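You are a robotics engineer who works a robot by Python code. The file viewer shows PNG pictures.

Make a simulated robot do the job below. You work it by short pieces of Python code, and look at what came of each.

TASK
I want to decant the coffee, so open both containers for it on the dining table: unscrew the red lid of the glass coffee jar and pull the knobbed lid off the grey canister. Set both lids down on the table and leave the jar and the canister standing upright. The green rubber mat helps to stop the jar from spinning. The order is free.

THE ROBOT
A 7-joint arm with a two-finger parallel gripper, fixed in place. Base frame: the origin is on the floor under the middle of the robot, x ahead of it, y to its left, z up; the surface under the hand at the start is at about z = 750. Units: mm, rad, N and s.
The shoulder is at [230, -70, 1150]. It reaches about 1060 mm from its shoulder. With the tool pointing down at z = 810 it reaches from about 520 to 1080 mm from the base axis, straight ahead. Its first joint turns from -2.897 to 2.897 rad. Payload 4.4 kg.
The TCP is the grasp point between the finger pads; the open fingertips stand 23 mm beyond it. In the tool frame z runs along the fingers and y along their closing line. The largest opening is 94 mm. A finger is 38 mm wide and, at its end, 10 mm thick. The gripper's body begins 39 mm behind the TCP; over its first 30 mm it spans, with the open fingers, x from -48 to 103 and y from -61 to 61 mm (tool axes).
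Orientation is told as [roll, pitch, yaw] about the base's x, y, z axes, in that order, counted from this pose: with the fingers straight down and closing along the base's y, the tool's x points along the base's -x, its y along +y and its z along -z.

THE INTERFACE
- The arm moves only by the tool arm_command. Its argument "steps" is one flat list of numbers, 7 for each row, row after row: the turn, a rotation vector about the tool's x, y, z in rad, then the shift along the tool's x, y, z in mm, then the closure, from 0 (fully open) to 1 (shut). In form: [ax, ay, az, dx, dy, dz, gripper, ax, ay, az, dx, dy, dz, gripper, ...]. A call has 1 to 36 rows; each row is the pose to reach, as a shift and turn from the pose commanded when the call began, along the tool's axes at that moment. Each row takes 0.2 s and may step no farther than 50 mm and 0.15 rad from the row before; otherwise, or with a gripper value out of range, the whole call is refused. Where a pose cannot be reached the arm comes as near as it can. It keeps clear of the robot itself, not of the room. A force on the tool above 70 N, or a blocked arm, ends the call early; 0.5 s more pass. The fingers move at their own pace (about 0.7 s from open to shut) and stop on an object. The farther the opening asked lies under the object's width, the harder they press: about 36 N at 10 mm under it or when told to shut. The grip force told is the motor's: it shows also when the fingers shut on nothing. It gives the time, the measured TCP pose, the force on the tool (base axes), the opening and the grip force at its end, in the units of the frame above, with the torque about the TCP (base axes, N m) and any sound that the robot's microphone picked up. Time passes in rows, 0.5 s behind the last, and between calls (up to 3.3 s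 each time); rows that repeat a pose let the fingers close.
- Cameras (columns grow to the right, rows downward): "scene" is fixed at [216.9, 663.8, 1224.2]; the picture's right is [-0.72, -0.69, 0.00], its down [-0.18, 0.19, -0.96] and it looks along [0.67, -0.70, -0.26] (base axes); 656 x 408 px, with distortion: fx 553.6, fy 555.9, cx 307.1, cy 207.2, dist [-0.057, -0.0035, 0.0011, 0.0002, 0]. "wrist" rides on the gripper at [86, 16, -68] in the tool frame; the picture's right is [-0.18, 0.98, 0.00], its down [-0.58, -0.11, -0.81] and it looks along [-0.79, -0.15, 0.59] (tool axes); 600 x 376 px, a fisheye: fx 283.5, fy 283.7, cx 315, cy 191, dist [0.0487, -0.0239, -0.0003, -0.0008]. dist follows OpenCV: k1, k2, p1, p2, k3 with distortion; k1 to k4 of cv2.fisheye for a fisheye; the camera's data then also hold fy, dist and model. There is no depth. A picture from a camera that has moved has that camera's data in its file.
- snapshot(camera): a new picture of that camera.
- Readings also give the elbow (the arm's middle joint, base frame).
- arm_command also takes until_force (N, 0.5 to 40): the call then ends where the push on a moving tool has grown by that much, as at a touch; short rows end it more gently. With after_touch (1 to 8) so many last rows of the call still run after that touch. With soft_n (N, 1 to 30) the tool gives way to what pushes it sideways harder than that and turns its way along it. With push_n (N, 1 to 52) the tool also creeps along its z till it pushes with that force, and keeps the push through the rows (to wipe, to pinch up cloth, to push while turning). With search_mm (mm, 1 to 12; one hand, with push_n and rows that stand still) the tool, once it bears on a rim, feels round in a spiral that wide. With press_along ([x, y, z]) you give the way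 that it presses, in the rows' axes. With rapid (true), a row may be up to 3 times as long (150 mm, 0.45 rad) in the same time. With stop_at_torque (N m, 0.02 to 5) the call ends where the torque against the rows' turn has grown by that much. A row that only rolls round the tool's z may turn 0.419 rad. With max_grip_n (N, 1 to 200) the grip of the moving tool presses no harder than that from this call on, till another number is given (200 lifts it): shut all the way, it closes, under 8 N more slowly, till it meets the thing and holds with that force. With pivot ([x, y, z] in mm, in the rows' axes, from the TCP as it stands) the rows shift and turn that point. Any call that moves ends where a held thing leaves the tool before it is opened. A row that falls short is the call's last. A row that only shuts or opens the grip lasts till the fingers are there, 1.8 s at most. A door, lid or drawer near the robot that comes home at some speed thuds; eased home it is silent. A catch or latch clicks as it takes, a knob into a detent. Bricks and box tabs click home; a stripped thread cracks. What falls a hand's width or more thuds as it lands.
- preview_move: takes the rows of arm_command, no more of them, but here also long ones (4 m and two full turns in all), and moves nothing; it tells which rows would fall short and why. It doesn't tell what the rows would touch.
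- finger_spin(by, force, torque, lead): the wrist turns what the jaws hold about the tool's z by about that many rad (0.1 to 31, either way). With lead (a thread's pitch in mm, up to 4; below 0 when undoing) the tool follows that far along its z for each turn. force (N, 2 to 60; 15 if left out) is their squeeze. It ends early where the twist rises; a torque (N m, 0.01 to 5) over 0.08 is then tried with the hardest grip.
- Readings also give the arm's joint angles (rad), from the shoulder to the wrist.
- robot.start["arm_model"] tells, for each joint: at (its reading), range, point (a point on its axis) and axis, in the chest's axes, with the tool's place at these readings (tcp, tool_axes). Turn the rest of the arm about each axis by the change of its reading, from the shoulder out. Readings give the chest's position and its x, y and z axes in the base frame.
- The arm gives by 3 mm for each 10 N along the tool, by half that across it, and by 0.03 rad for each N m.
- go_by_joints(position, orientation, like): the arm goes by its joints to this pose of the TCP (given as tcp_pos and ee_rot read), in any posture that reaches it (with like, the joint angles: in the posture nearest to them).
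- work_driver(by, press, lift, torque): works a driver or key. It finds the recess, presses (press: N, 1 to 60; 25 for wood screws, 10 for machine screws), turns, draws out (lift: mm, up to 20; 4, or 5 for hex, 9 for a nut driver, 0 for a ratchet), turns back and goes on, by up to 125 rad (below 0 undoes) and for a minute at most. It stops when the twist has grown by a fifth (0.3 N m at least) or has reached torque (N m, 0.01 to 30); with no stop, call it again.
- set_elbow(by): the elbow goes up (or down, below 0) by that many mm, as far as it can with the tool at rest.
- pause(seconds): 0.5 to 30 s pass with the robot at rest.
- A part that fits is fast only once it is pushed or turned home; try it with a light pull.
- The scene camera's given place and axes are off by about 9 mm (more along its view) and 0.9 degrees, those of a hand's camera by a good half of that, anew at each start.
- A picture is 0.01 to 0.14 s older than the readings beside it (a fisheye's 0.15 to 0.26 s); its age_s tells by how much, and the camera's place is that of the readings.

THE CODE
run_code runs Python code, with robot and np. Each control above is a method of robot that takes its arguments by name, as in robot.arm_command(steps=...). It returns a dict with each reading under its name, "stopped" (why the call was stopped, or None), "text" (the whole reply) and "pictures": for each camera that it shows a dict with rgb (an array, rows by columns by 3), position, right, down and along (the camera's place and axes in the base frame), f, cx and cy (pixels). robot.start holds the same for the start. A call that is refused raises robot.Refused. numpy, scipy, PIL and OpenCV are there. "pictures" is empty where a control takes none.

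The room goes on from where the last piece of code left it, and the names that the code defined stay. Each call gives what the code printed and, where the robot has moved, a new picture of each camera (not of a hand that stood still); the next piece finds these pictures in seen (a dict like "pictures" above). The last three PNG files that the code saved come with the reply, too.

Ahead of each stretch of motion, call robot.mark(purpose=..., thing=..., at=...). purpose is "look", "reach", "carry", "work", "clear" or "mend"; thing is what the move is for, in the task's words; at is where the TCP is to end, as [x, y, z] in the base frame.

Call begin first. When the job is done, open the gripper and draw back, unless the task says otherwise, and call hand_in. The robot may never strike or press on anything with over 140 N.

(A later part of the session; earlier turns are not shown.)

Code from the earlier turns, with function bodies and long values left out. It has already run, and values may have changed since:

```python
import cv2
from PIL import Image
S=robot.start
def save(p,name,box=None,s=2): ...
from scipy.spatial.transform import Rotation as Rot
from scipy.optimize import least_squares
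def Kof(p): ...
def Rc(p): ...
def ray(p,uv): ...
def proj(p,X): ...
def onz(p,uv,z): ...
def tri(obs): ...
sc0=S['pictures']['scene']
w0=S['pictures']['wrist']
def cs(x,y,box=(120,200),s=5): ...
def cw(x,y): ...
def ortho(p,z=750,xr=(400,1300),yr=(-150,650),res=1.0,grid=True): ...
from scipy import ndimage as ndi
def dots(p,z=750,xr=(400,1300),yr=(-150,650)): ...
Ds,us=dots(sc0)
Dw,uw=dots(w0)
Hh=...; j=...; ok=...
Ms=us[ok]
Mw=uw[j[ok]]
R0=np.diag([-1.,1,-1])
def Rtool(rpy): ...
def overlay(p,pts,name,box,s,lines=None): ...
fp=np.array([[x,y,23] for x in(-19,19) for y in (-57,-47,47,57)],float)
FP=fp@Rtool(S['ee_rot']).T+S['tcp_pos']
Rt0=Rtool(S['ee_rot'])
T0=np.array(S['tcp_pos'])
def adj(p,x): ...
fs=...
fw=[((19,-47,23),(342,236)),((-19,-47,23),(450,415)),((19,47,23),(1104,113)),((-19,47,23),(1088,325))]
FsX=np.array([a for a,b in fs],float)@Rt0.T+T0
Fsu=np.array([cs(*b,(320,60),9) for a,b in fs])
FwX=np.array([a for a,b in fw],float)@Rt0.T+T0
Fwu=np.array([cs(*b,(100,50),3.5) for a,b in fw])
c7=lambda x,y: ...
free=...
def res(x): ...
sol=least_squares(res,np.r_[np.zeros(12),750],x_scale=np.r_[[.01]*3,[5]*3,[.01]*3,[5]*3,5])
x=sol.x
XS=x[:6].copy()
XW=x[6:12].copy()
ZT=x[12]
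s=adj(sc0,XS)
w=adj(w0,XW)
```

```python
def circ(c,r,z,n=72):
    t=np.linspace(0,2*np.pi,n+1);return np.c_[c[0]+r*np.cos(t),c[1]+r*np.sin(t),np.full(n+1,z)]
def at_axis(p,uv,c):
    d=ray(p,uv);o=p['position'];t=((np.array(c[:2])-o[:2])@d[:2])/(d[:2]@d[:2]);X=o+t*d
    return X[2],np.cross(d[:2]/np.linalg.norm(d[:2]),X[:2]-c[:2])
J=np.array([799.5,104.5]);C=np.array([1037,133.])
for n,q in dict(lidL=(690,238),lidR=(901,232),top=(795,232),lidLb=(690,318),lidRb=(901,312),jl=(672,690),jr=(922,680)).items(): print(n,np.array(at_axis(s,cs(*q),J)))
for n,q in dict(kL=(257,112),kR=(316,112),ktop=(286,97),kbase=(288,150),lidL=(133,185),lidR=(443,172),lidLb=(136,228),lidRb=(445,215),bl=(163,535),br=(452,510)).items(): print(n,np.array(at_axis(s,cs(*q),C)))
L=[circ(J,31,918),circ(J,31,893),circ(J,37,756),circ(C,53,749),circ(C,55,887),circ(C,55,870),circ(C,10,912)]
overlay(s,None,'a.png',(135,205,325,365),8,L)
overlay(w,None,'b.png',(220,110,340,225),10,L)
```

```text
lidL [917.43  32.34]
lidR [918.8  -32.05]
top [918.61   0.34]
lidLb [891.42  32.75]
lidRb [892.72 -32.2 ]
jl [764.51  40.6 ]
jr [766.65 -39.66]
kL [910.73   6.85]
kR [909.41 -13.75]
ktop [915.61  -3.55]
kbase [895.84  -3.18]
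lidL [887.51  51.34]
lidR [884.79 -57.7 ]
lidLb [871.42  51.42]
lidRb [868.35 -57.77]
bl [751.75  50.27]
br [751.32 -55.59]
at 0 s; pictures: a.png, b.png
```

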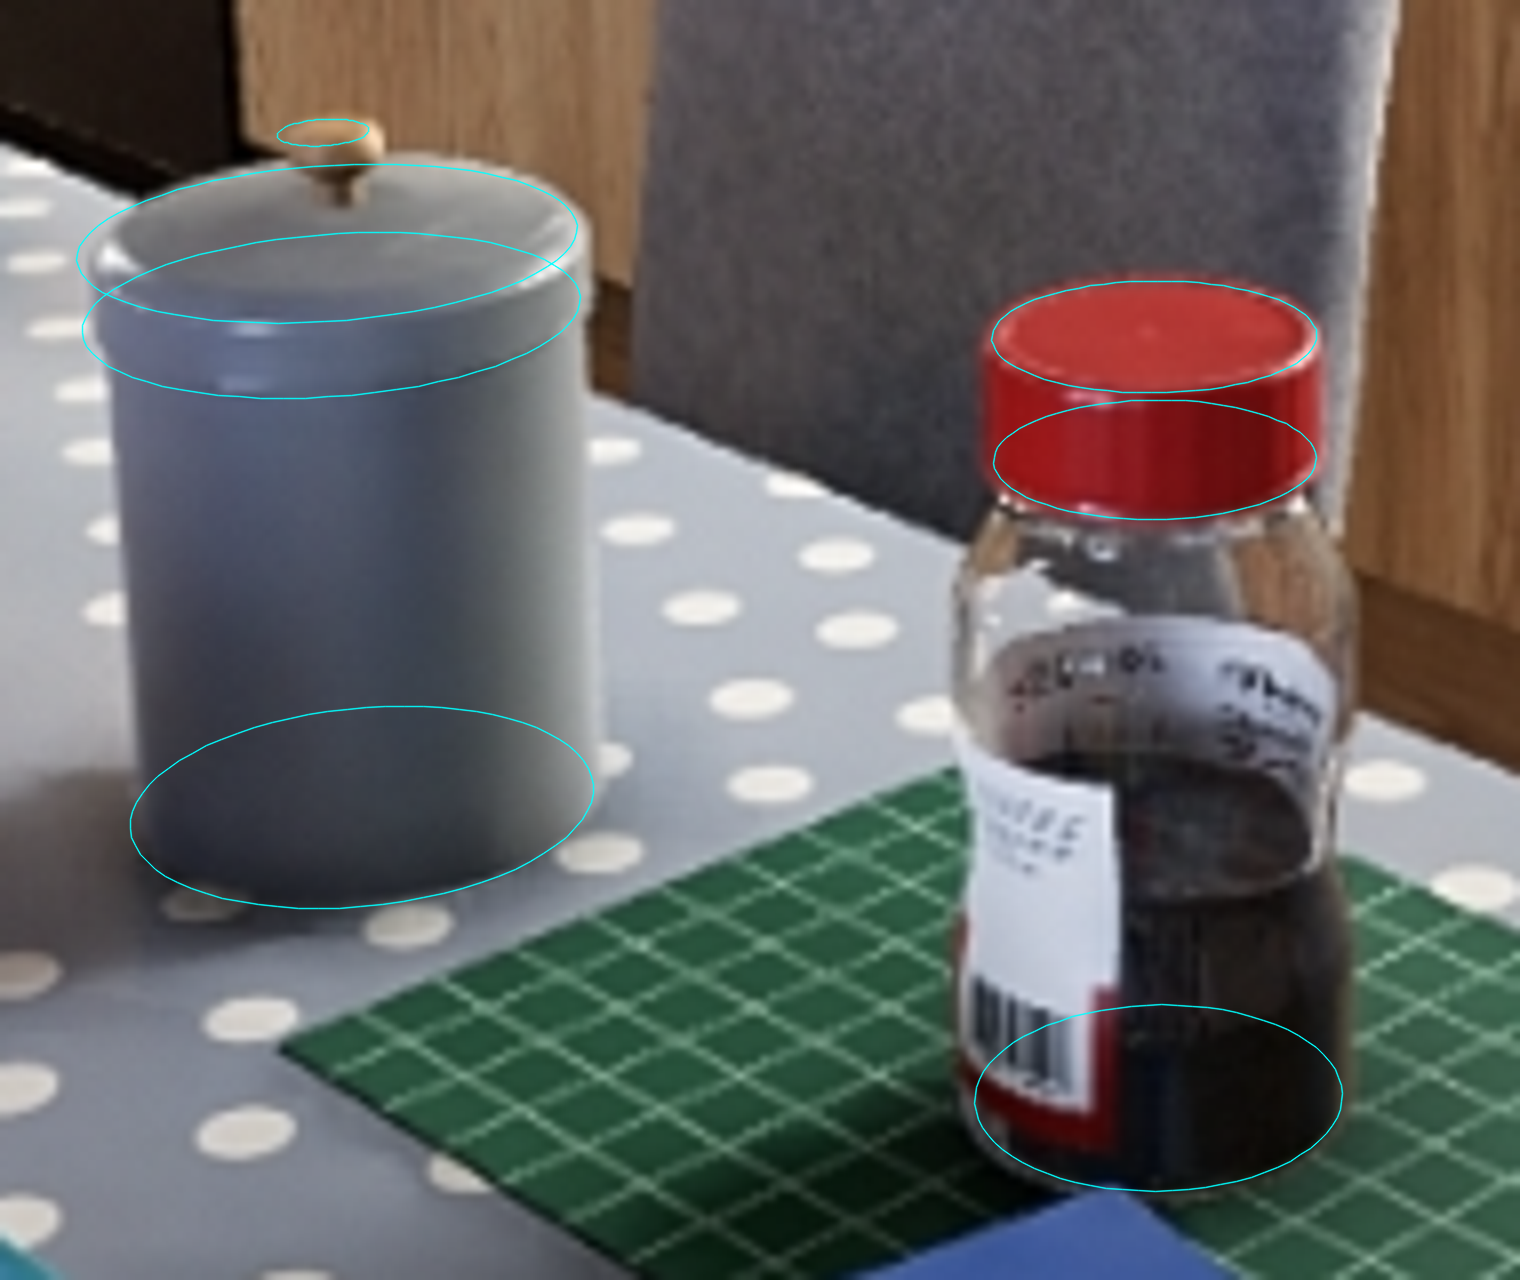

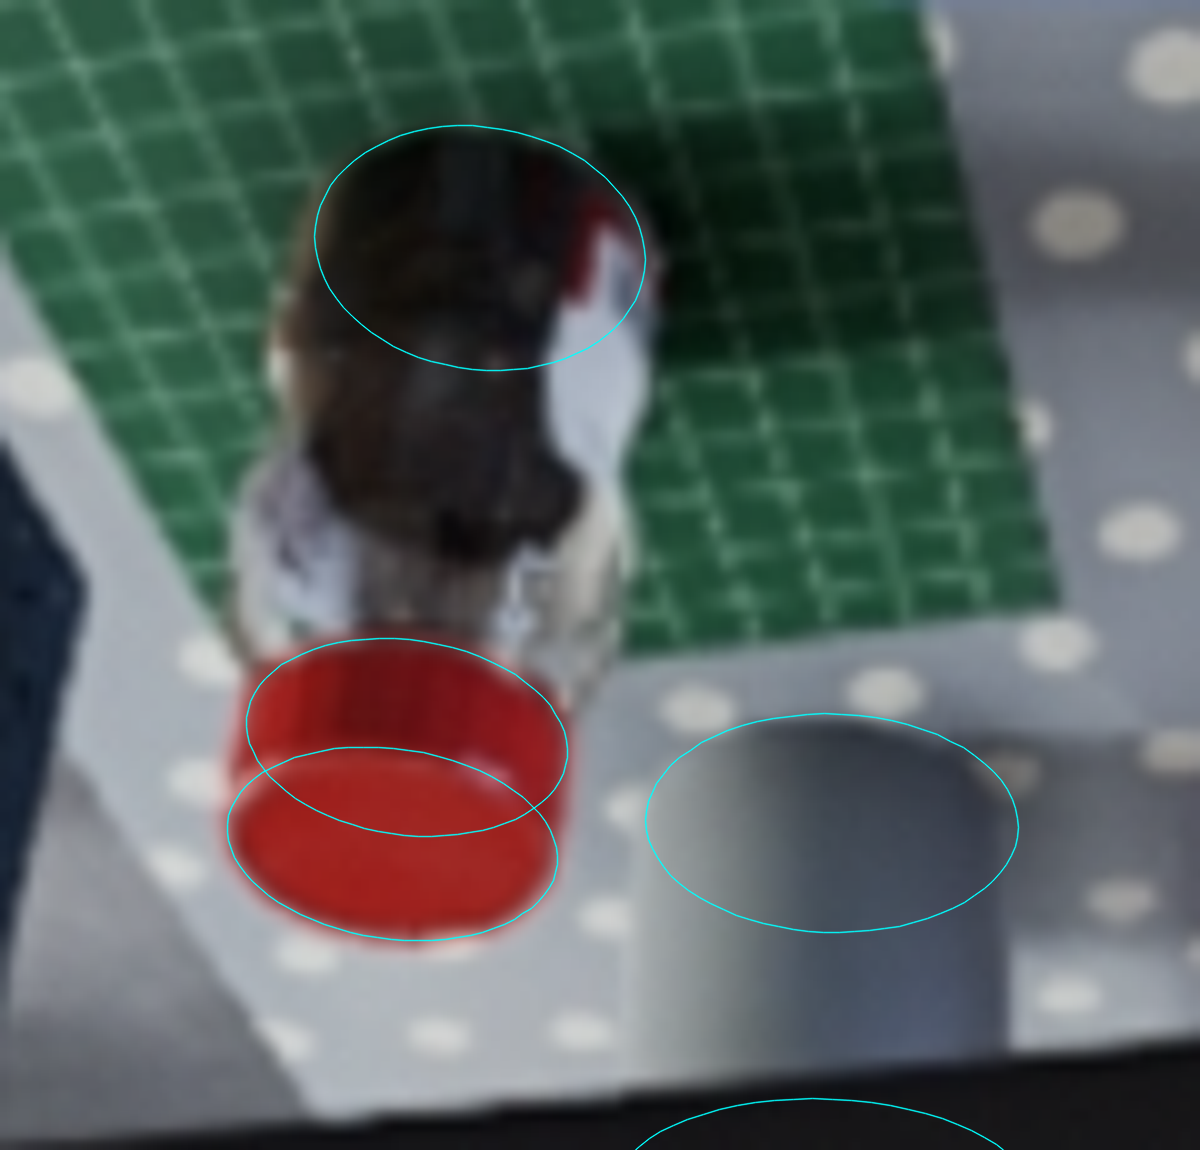

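```python
C=np.array([1039,128.])
print('bottle cap',tri([(s,cw(112,497)),(w,cw(1035,495))]))
print('bottle base',onz(w,cw(968,420),ZT))
print('teal far right corner',tri([(s,cw(235,845)),(w,cw(988,424))]),'near right',tri([(s,cw(397,965)),(w,cw(990,282))]))
print('muesli base',onz(s,cw(255,710),ZT),onz(s,cw(192,725),ZT))
last=S
def pose(r=None):
    r=r or last; return np.array(r['tcp_pos'],float),Rtool(r['ee_rot'])
def rows_for(Ps,Rs,gs,base=None):
    P0,Rb=base or pose();out=[]
    for P,R,g in zip(Ps,Rs,gs):
        out+=list(Rot.from_matrix(Rb.T@R).as_rotvec())+list(Rb.T@(np.array(P)-P0))+[float(g)]
    return [float(v) for v in out]
def ease(n,a=0.25):
    t=(np.arange(n)+.5)/n;v=np.minimum(1,np.minimum(t,1-t)/a);u=np.cumsum(v);return u/u[-1]
def bez(ctrl,u):
    ctrl=np.array(ctrl,float);t=np.linspace(0,1,400);from math import comb
    n=len(ctrl)-1;B=sum(comb(n,i)*((t**i*(1-t)**(n-i))[:,None])*ctrl[i] for i in range(n+1))
    L=np.r_[0,np.cumsum(np.linalg.norm(np.diff(B,axis=0),axis=1))];L/=L[-1]
    return np.c_[[np.interp(u,L,B[:,k]) for k in range(3)]].T
def show(r):
    global last; last=r; print(r['text']); print('stopped:',r['stopped'])
P0,_=pose();u=ease(22,0.2)
Ps=bez([P0,[J[0],J[1],1120],[J[0],J[1],970]],u)
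steps=rows_for(Ps,[Rtool([0,0,-2.4*k]) for k in u],[0]*22)
print(robot.preview_move(steps=steps))
```

```text
bottle cap (array([ 813.8 ,  403.65, 1007.05]), [53.5, 53.5])
bottle base [970.86 370.19 748.75]
teal far right corner (array([876.2 , 372.55, 836.48]), [2.1, 2.1]) near right (array([722.32, 369.71, 834.58]), [2.3, 2.3])
muesli base [1230.99  190.3   748.75] [1239.03  239.98  748.75]
{'stopped': None, 'text': 'every row is in reach', 'every row is in reach': '', 'pictures': {}}
at 0 s; pictures: scene, wrist
```

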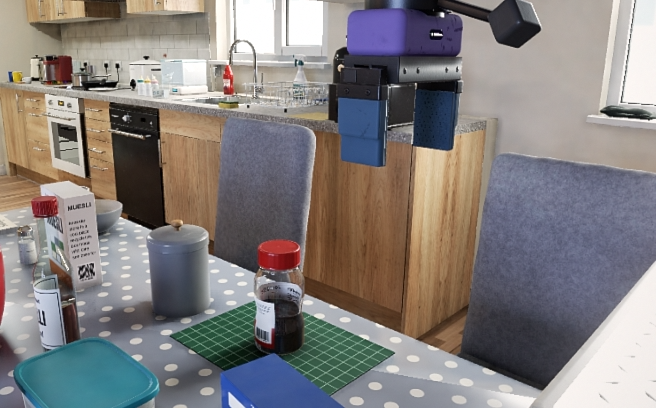

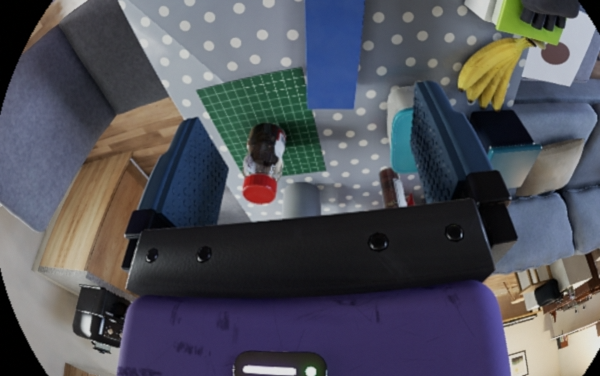

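```python
robot.mark(purpose="reach",thing="red lid of the glass coffee jar",at=[799.5,104.5,915])
r=robot.arm_command(steps=steps);show(r)
CMD=(Ps[-1].copy(),Rtool([0,0,-2.4]))
def cams(): 
    a=robot.snapshot(camera='scene')['pictures']['scene'];b=robot.snapshot(camera='wrist')['pictures']['wrist'];return a,b
sc1,w1=cams();r1=r
s=adj(sc1,XS);w=adj(w1,XW)
P,R=pose();FP=fp@R.T+P
L=[circ(J,32.2,917.5),circ(J,32.2,892)]
overlay(s,FP,'a.png',(200,140,380,300),7,L)
overlay(w,FP,'b.png',(130,0,500,260),4,L)
```

```text
t: 5.4
tcp_pos: [798.9, 104.0, 971.6]
ee_rot: [0.0, 0.001, -2.4]
contact_force: [0.0, -0.4, 0.3]
moment: [0.02, 0.01, -0.02]
grip_width: 93.8
grasp_force: 0.0
joint angles: [-0.646, 0.766, -0.468, 1.866, 0.553, 0.639, 2.238]
elbow: [523.2, 127.0, 1460.8]
joints allow a turn about the tool's z of: [1.222, -6.283]
chest position: [231.6, 0.2, 1149.0]
chest axes: [[1.0, 0.0, -0.0014], [0.0, 1.0, -0.0002], [0.0014, 0.0002, 1.0]]
stopped: None
at 5 s; pictures: scene, wrist, a.png, b.png
```

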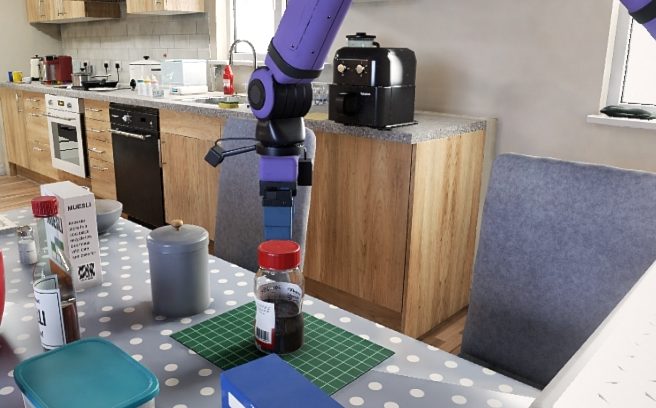

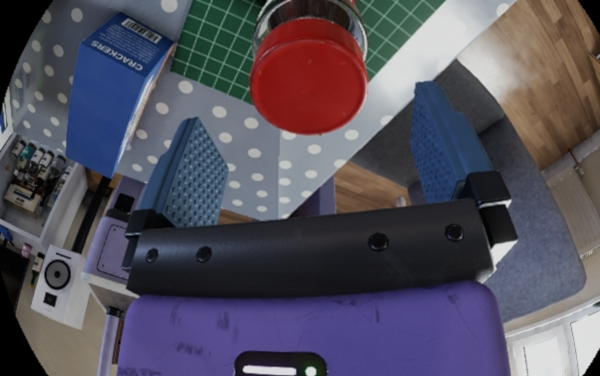

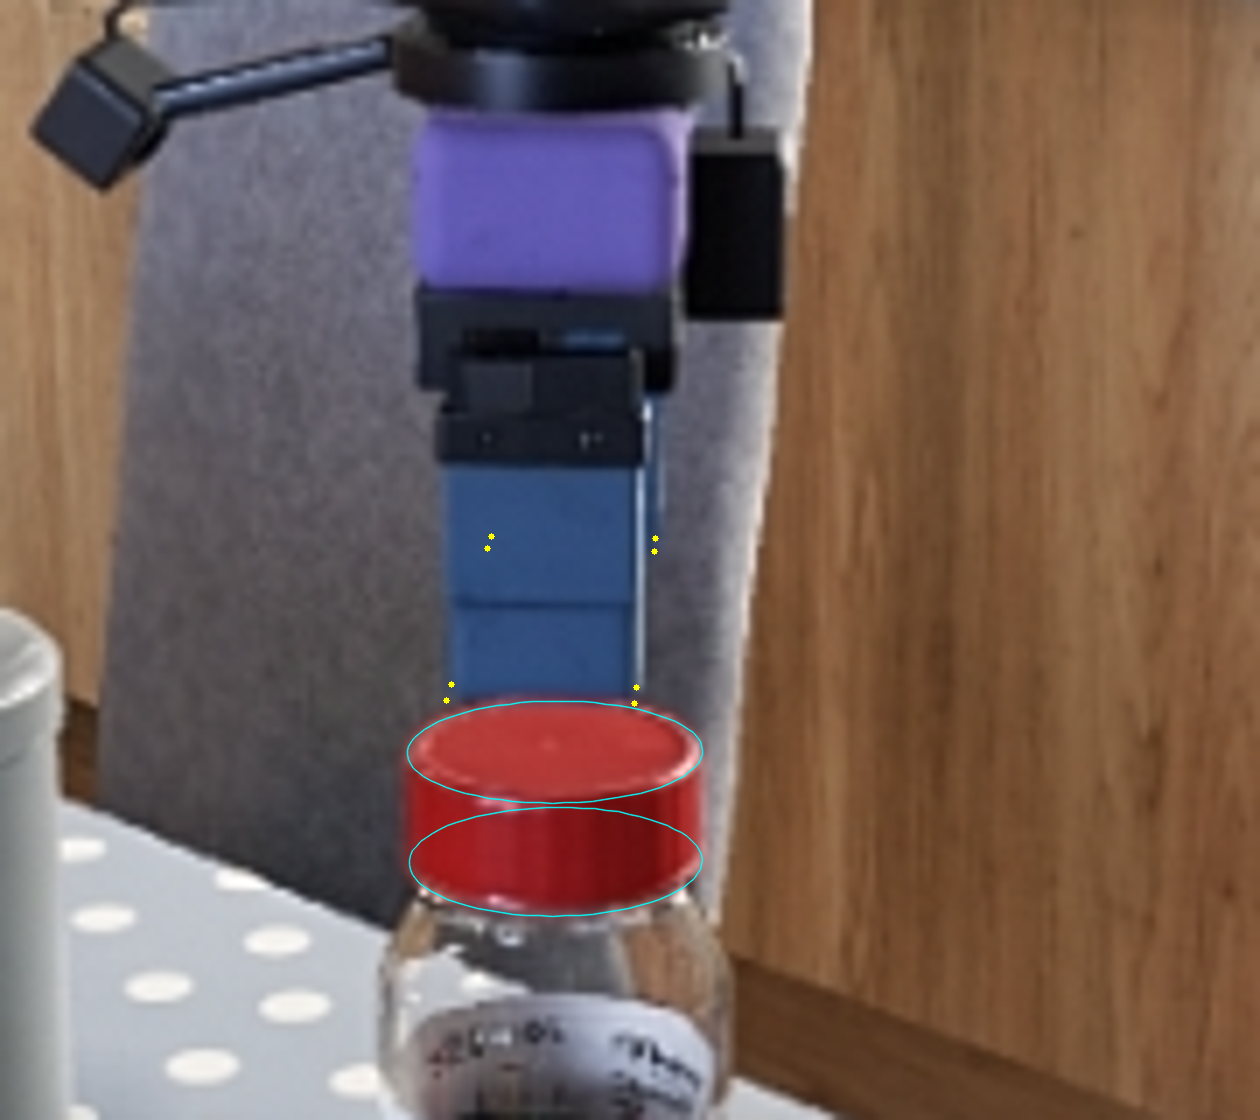

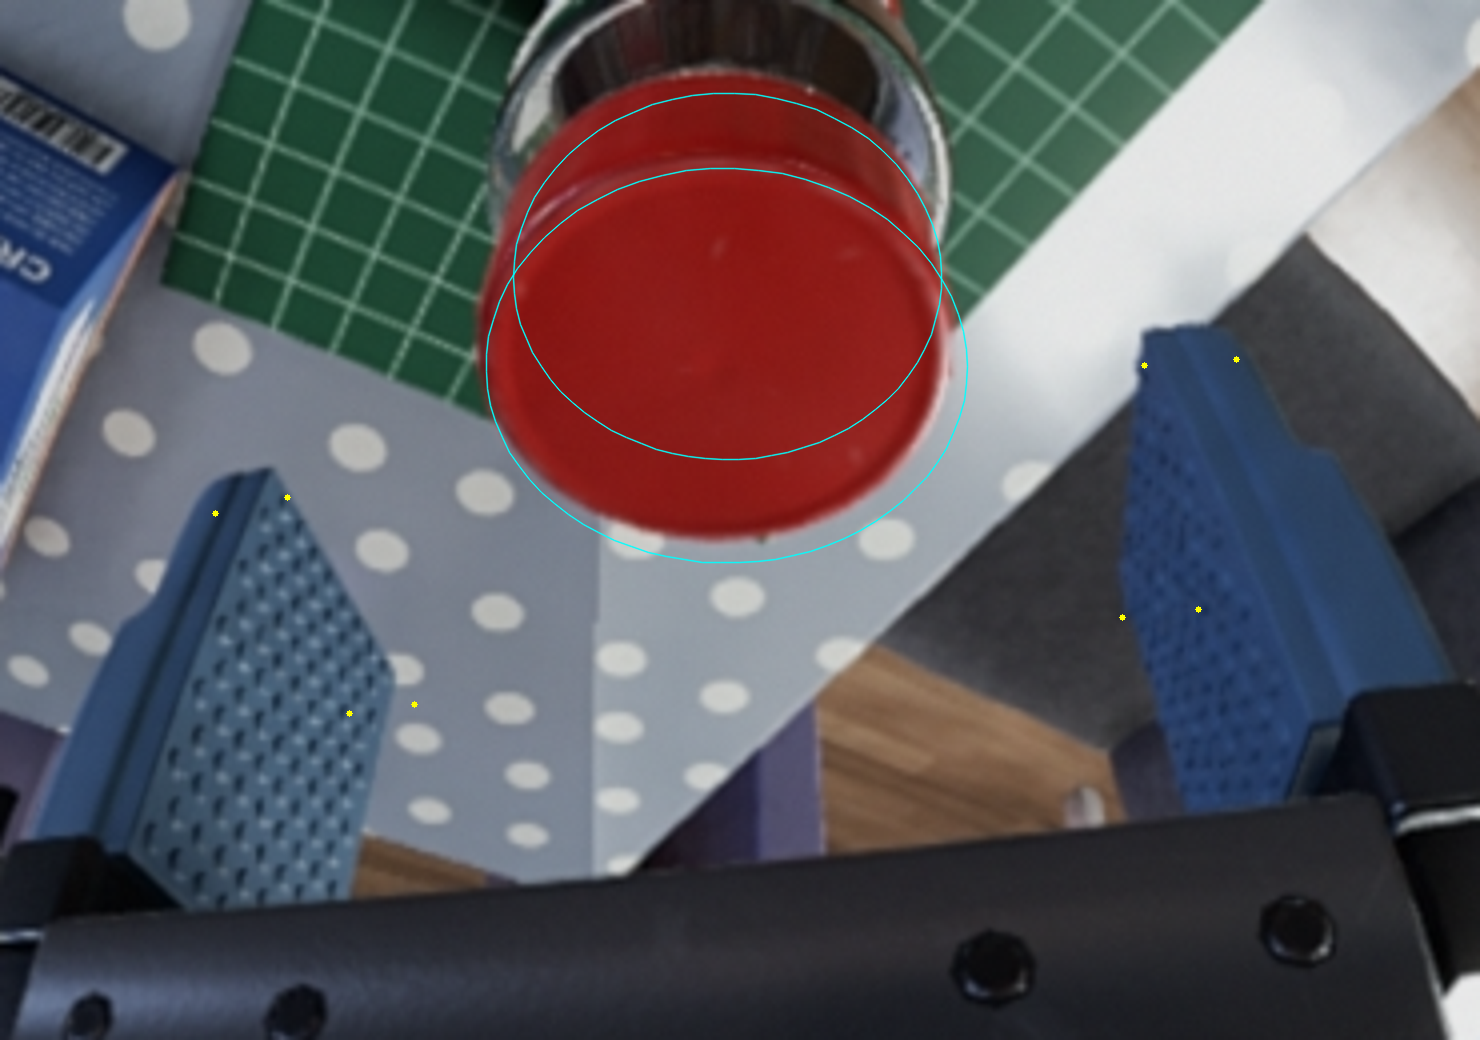

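```python
P,R=pose()
print(R.T@(w1['position']-P), w1['position']-(P+R@np.array([86,16,-68])), w0['position']-(T0+Rt0@np.array([86,16,-68])))
wa=adj(w0,XW);CT=Rt0.T@(wa['position']-T0);CR=Rt0.T@Rc(wa)
def wcam(p,r=None):
    P,R=pose(r);q=dict(p);q['position']=P+R@CT;q['right'],q['down'],q['along']=(R@CR).T;return q
w=wcam(w1,r1)
overlay(w,FP,'b.png',(130,0,500,260),4,L+[np.array([[651,-6,751],[651,213,751],[950,213,751],[950,-6,751],[651,-6,751]])[[0,1]][0]+np.linspace(0,1,30)[:,None]*np.array([0,219,0])])
Image.fromarray(np.hstack([ortho(wa,ZT,(400,1000),(-150,450),.75),ortho(w,ZT,(400,1000),(-150,450),.75)])).save('a.png')
```

```text
[ 87.34  16.2  -67.81] [ 1.13  0.75 -0.19] [2.38 0.35 1.46]
at 5 s; pictures: b.png, a.png
```

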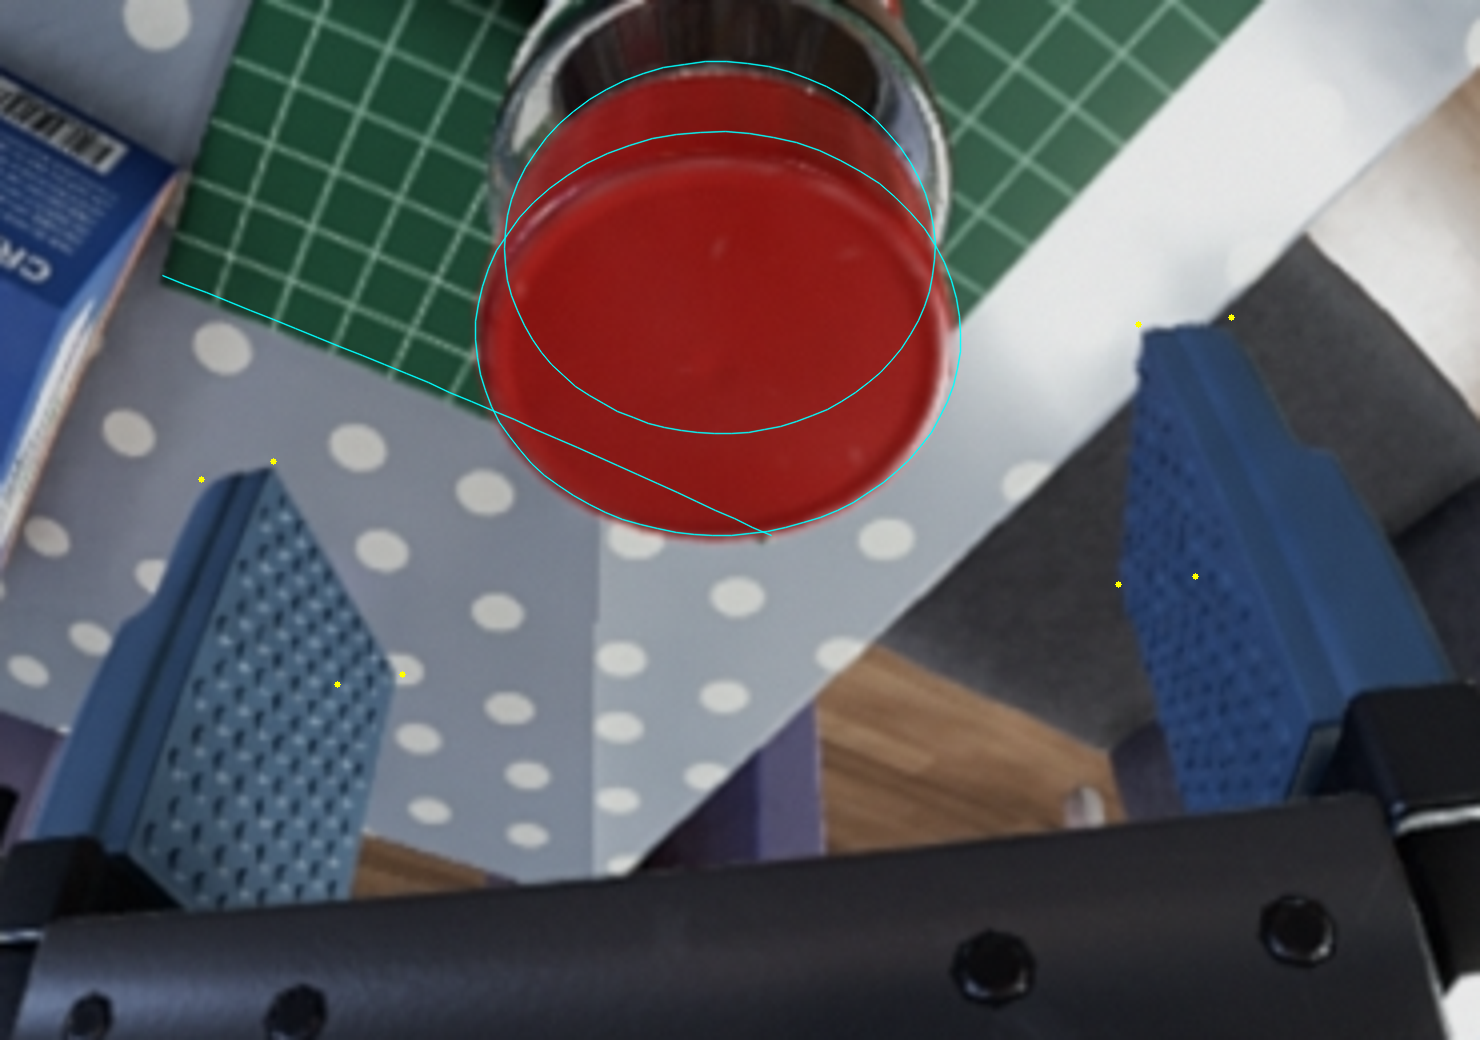

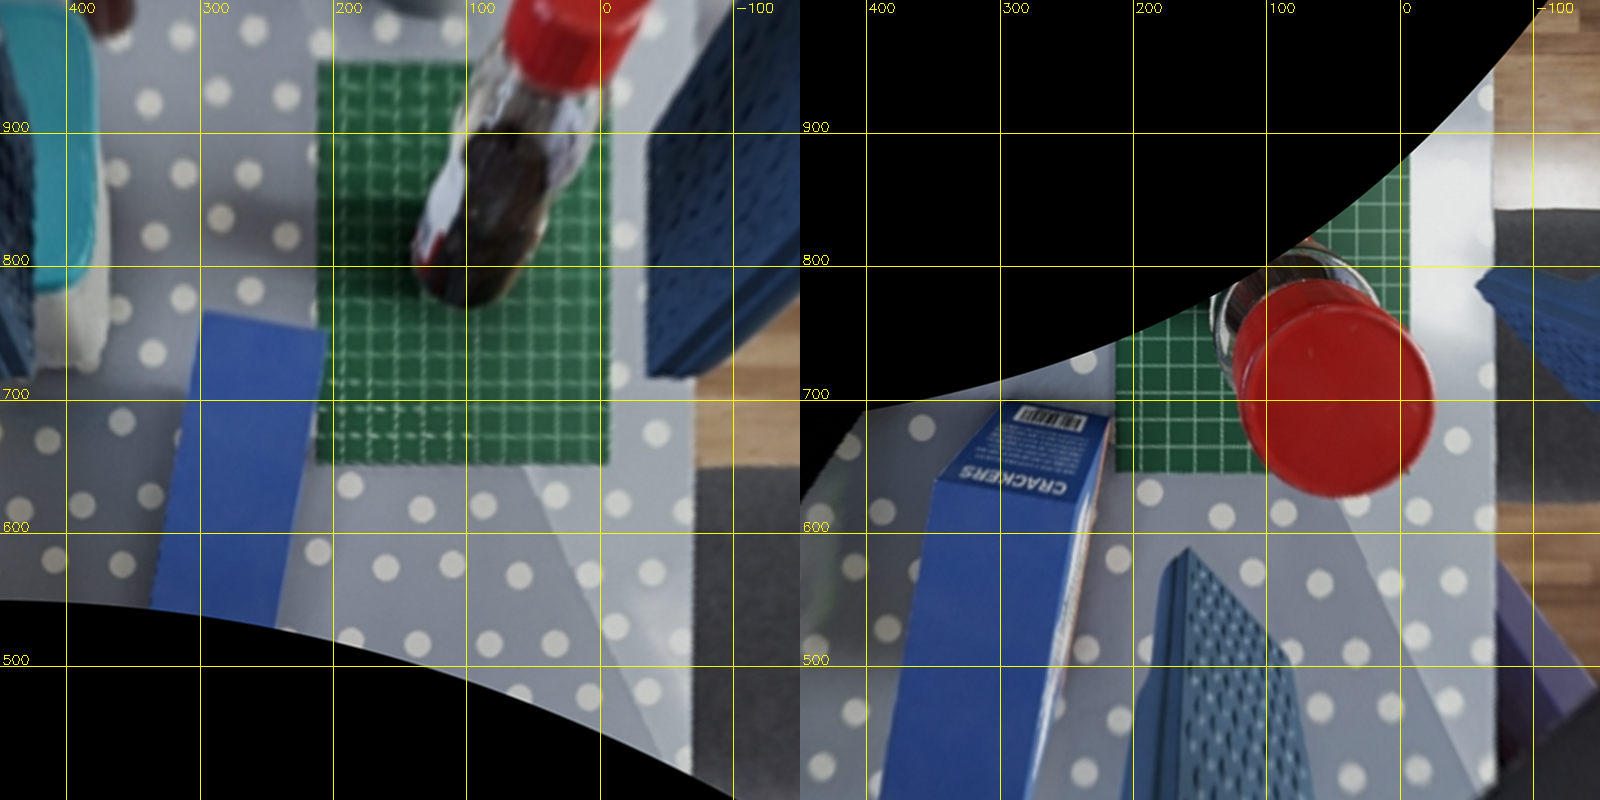

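```python
def redcontour(p,near,up=4,thr=0.5):
    im=cv2.resize(p['rgb'],None,fx=up,fy=up,interpolation=cv2.INTER_CUBIC).astype(float)
    red=(im[...,0]-np.maximum(im[...,1],im[...,2]))
    lab,n=ndi.label(red>25);k=lab[int(near[1]*up),int(near[0]*up)]
    core=ndi.binary_erosion(lab==k,iterations=2*up)
    ref=ndi.gaussian_filter(red*core,3*up)/np.maximum(ndi.gaussian_filter(core*1.,3*up),1e-6)
    m=(red>thr*ref)&ndi.binary_dilation(lab==k,iterations=up)
    m=ndi.binary_opening(ndi.binary_fill_holes(m),iterations=2*up)
    c=max(cv2.findContours(m.astype(np.uint8),cv2.RETR_EXTERNAL,cv2.CHAIN_APPROX_NONE)[0],key=len)[:,0]
    c=(c+.5)/up-.5; return c[np.linspace(0,len(c)-1,40).astype(int)]
def sil_res(p,pts,c,r,z0,z1,bev=1.5):
    X=np.vstack([circ(c,r,z0,120),circ(c,r,z1-bev,120),circ(c,r-bev,z1,120)])
    uv=proj(p,X);a=np.linspace(0,2*np.pi,180,endpoint=False);N=np.c_[np.cos(a),np.sin(a)]
    return (pts@N.T-(uv@N.T).max(0)).max(1)
k_s=redcontour(sc0,(279,252));k_w0=redcontour(w0,(259,190));k_w1=redcontour(w1,(308,85))
D1,u1=dots(w,ZT,(400,1000),(-150,450));D0,u0=dots(wa,ZT)
d=np.linalg.norm(D1[:,None]-D0[None],axis=2);ok=d.min(1)<12;A1=u1[ok];A0=u0[d.argmin(1)[ok]];print(ok.sum())
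fwT=np.array([a for a,b in fw],float);fsT=np.array([a for a,b in fs],float)
def mk(x):
    s=adj(sc0,x[:6]);ct=CT+x[9:12];cr=CR@Rot.from_rotvec(x[6:9]).as_matrix();o=[];T=[]
    for p,rr,e in((w0,S,x[13:19]),(w1,r1,x[19:25])):
        P,R=pose(rr);P=P+e[:3];R=Rot.from_rotvec(e[3:]).as_matrix()@R
        q=dict(p);q['position']=P+R@ct;q['right'],q['down'],q['along']=(R@cr).T;o.append(q);T.append((P,R))
    return s,o,T,ct,cr
def res2(x):
    s,(a,b),T,ct,cr=mk(x);z=x[12];l=x[25:30]
    r=[(proj(a,onz(s,Ms,z))-Mw).ravel()/0.25,(proj(a,onz(b,A1,z))-A0).ravel()/0.3,
       (proj(s,fsT@T[0][1].T+T[0][0])-Fsu).ravel()/1.0,(proj(a,fwT@T[0][1].T+T[0][0])-Fwu).ravel()/1.5]
    sc_=[]
    for i,(p_,q_) in enumerate(free):
        X,_=tri([(s,p_),(a,q_)]);da=np.linalg.norm(X-s['position'])/s['f'];db=np.linalg.norm(X-a['position'])/a['f']
        n=np.cross(ray(s,p_),ray(a,q_));n/=np.linalg.norm(n);r.append([n@(s['position']-a['position'])/np.hypot(da,db)/0.7])
        if i>=5: sc_.append(T[0][1].T@(X-T[0][0]))
    r.append([np.mean(sc_,0)[1]/0.2])
    r.append([(proj(s,np.array([0,-57,20.])@T[1][1].T+T[1][0])[0]-cs(543,690,(200,140),7)[0])/0.4])
    for p_,k in((s,k_s),(a,k_w0),(b,k_w1)): r.append(sil_res(p_,k,l[:2],l[2],l[3],l[4])/1.0)
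    r+=[x[:3]/0.016,x[3:6]/np.array([7,7,10]),x[6:9]/0.008,x[9:12]/3.5,[(z-750)/5],x[13:16]/1.5,x[16:19]/0.002,x[19:22]/0.1,x[22:25]/0.002]
    return np.concatenate(r)
x0=np.r_[XS,np.zeros(6),ZT,np.zeros(12),J,32,892,919]
sol=least_squares(res2,x0,x_scale=np.r_[[.01]*3,[5]*3,[.01]*3,[5]*3,5,[1]*3,[.002]*3,[1]*3,[.002]*3,[1]*5])
x=sol.x;sd=np.sqrt(np.diag(np.linalg.inv(sol.jac.T@sol.jac)))
print(sol.cost,'table',x[12],sd[12],'e0',x[13:16],'lid',x[25:],sd[25:]);s2,(a,b),T,ct,cr=mk(x);print(ct)
l=x[25:];overlay(b,FP,'b.png',(130,0,500,260),4,[circ(l,l[2],l[3]),circ(l,l[2],l[4]-1.5)])
```

```text
13
32.03760899970546 table 750.8727466137999 1.0212346958937208 e0 [0.36 0.63 0.3 ] lid [799.16 104.99  31.78 892.93 918.78] [0.4  0.32 0.21 0.69 0.67]
[ 84.3   17.71 -74.97]
at 5 s; pictures: b.png
```

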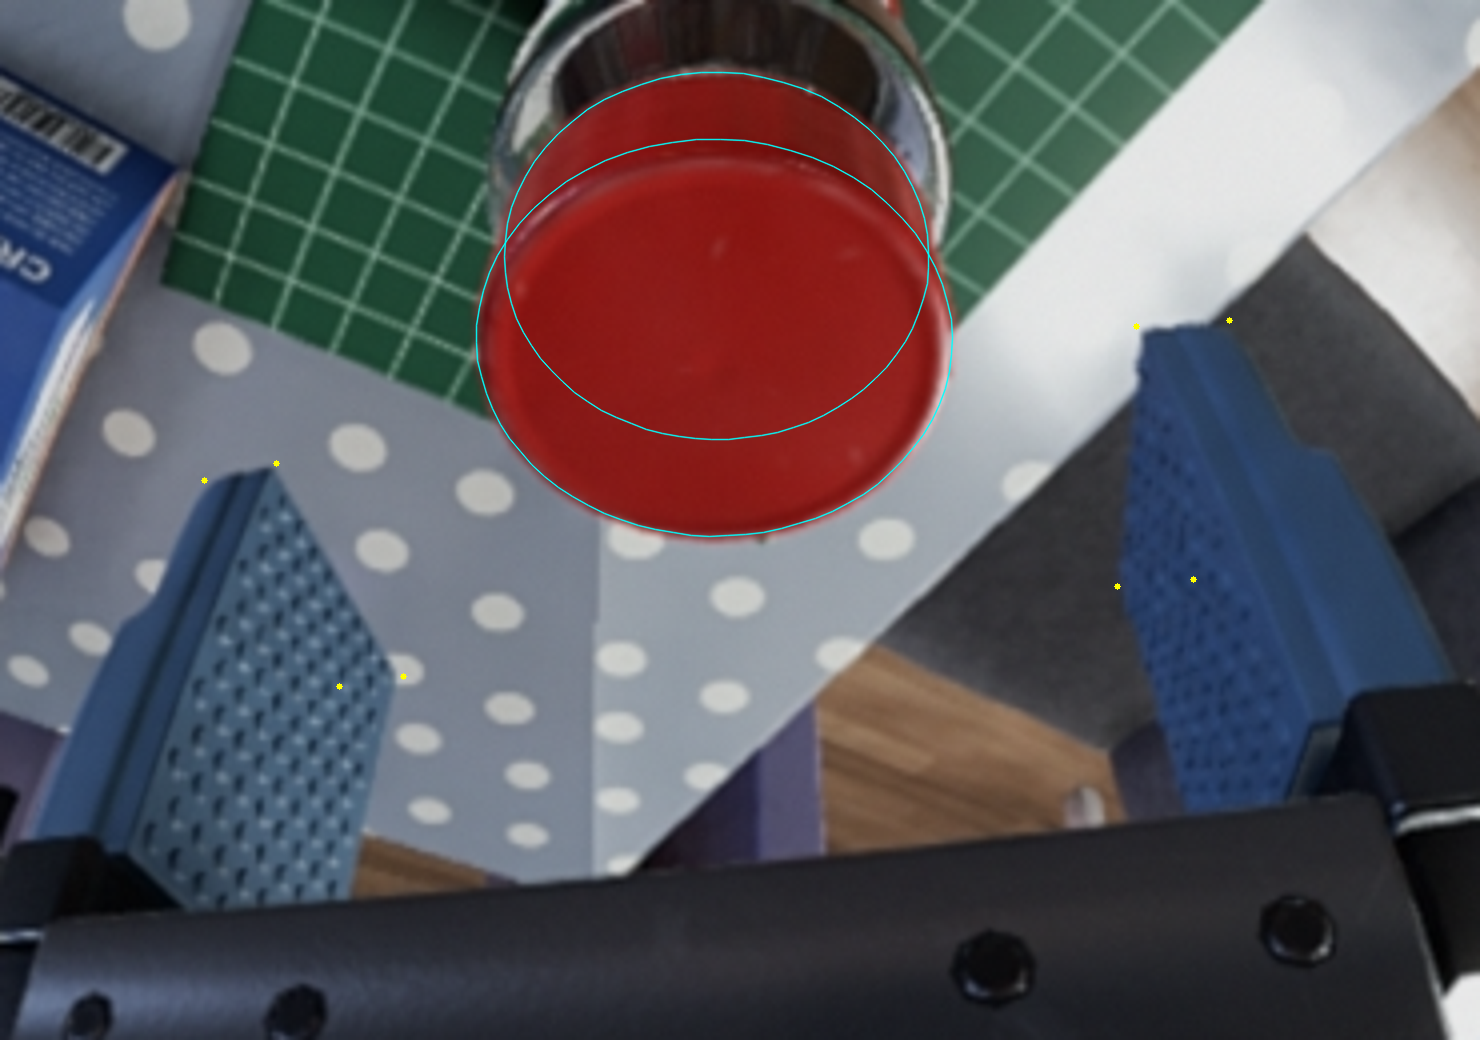

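```python
XS=x[:6].copy();CT=ct;CR=cr;ZT=x[12];J=l[:2].copy()
P0,Rn=pose();u=ease(6,0.35);G=np.array([J[0],J[1],919.0])
Ps=[P0+(G-P0)*k for k in u]+[G,G]
gs=list(np.linspace(0,0.12,6))+[1,1]
r=robot.arm_command(steps=rows_for(Ps,[Rtool([0,0,-2.4])]*8,gs));show(r)
sc2,w2=cams();r2=r
save(sc2,'a.png',(220,200,340,370),7)
```

```text
t: 7.8
tcp_pos: [800.9, 103.8, 917.4]
ee_rot: [-0.004, 0.0, -2.398]
contact_force: [-0.7, 1.4, 1.5]
mean force: [-0.72, 0.61, 0.81]
moment: [0.01, 0.03, 0.0]
grip_width: 63.8
grasp_force: 35.7
joint angles: [-0.604, 0.853, -0.412, 1.85, 0.604, 0.565, 2.197]
elbow: [547.3, 130.8, 1429.7]
joints allow a turn about the tool's z of: [1.222, -6.283]
chest position: [231.6, 0.3, 1149.0]
chest axes: [[1.0, 0.0, -0.0014], [0.0, 1.0, -0.0002], [0.0014, 0.0002, 1.0]]
stopped: None
at 8 s; pictures: scene, wrist, a.png
```

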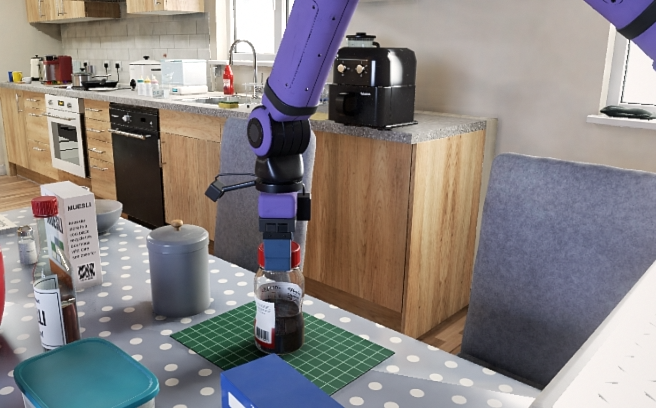

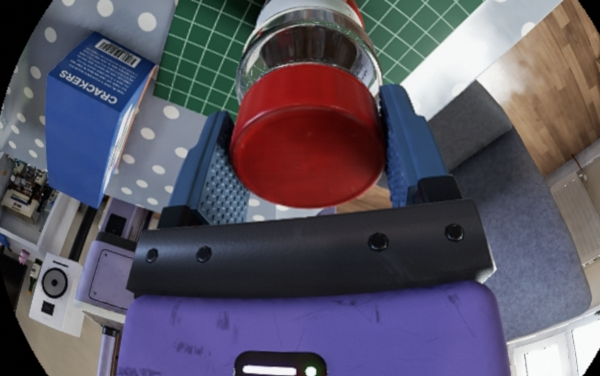

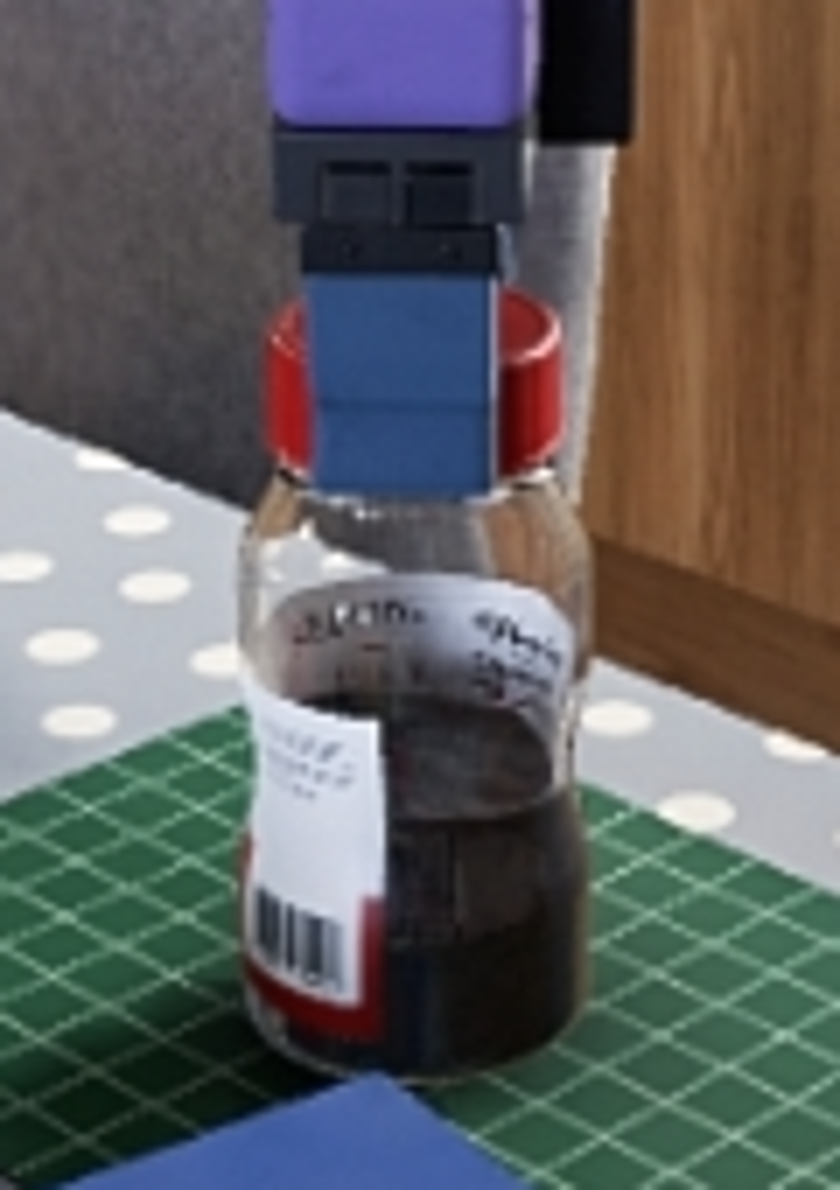

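```python
robot.mark(purpose="work",thing="red lid of the glass coffee jar",at=[800,105,917])
ang=[0,0,0,0,-0.05,-0.13,-0.21,-0.29,-0.37,-0.45]
st=[]
for a_ in ang: st+=[0,0,a_,0,0,0,1]
r=robot.arm_command(steps=st,push_n=32);show(r)
sc3,w3=cams();r3=r
def side(ps,box,s,name):
    ims=[np.array(Image.fromarray(p['rgb']).crop(box).resize((int((box[2]-box[0])*s),int((box[3]-box[1])*s)),Image.BICUBIC)) for p in ps]
    Image.fromarray(np.hstack(ims)).save(name)
side([sc2,sc3],(220,200,340,370),6,'a.png')
```

```text
t: 10.2
tcp_pos: [802.3, 102.5, 918.6]
ee_rot: [0.002, -0.001, -1.963]
contact_force: [-3.1, -1.8, 33.1]
moment: [-0.17, 0.03, -0.33]
grip_width: 63.8
grasp_force: 36.2
joint angles: [-0.532, 0.838, -0.316, 1.847, 0.469, 0.531, 1.868]
elbow: [558.1, 110.2, 1432.1]
joints allow a turn about the tool's z of: [1.571, -6.109]
chest position: [230.7, -0.1, 1149.2]
chest axes: [[1.0, 0.0, -0.0005], [0.0, 1.0, 0.0001], [0.0005, -0.0001, 1.0]]
stopped: None
at 10 s; pictures: scene, wrist, a.png
```

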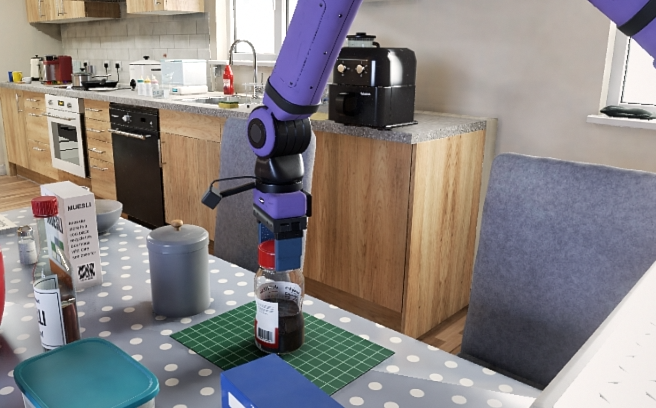

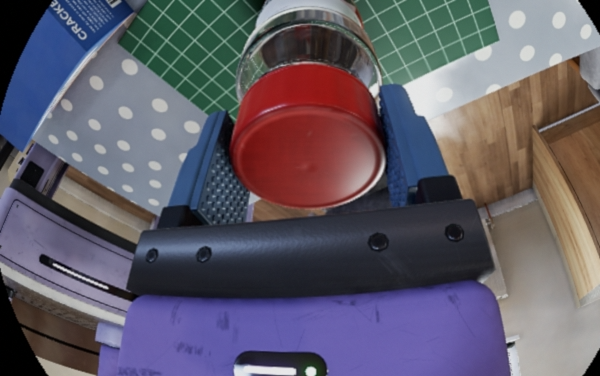

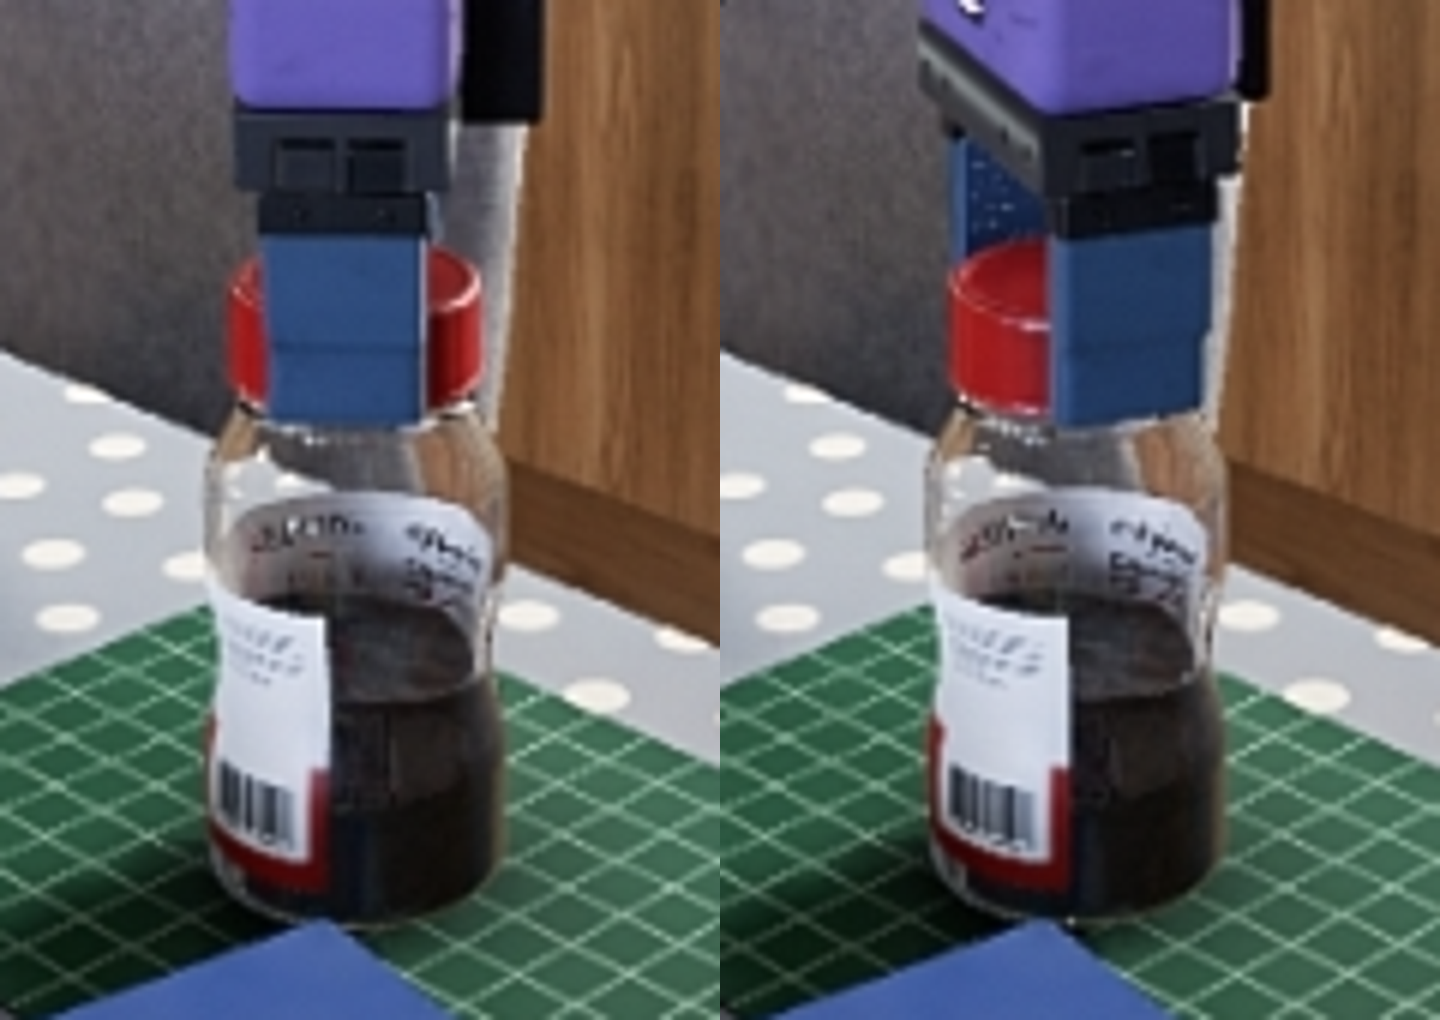

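```python
ang=-np.cumsum([0.06,0.12,0.18,0.2,0.2,0.2,0.2,0.14])
st=[]
for a_ in ang: st+=[0,0,float(a_),0,0,0,1]
r=robot.arm_command(steps=st,push_n=30);show(r)
sc4,w4=cams();r4=r
side([sc3,sc4],(220,200,340,370),6,'a.png')
```

```text
t: 12.2
tcp_pos: [801.9, 103.1, 918.6]
ee_rot: [0.008, 0.001, -0.658]
contact_force: [-1.5, -1.1, 31.5]
moment: [0.23, -0.02, -0.16]
grip_width: 64.4
grasp_force: 35.9
joint angles: [-0.305, 0.806, -0.016, 1.848, 0.033, 0.478, 0.925]
elbow: [578.5, 37.9, 1444.3]
joints allow a turn about the tool's z of: [2.967, -4.887]
chest position: [230.7, -0.2, 1149.2]
chest axes: [[1.0, 0.0001, -0.0006], [-0.0001, 1.0, 0.0002], [0.0006, -0.0002, 1.0]]
stopped: None
at 12 s; pictures: scene, wrist, a.png
```

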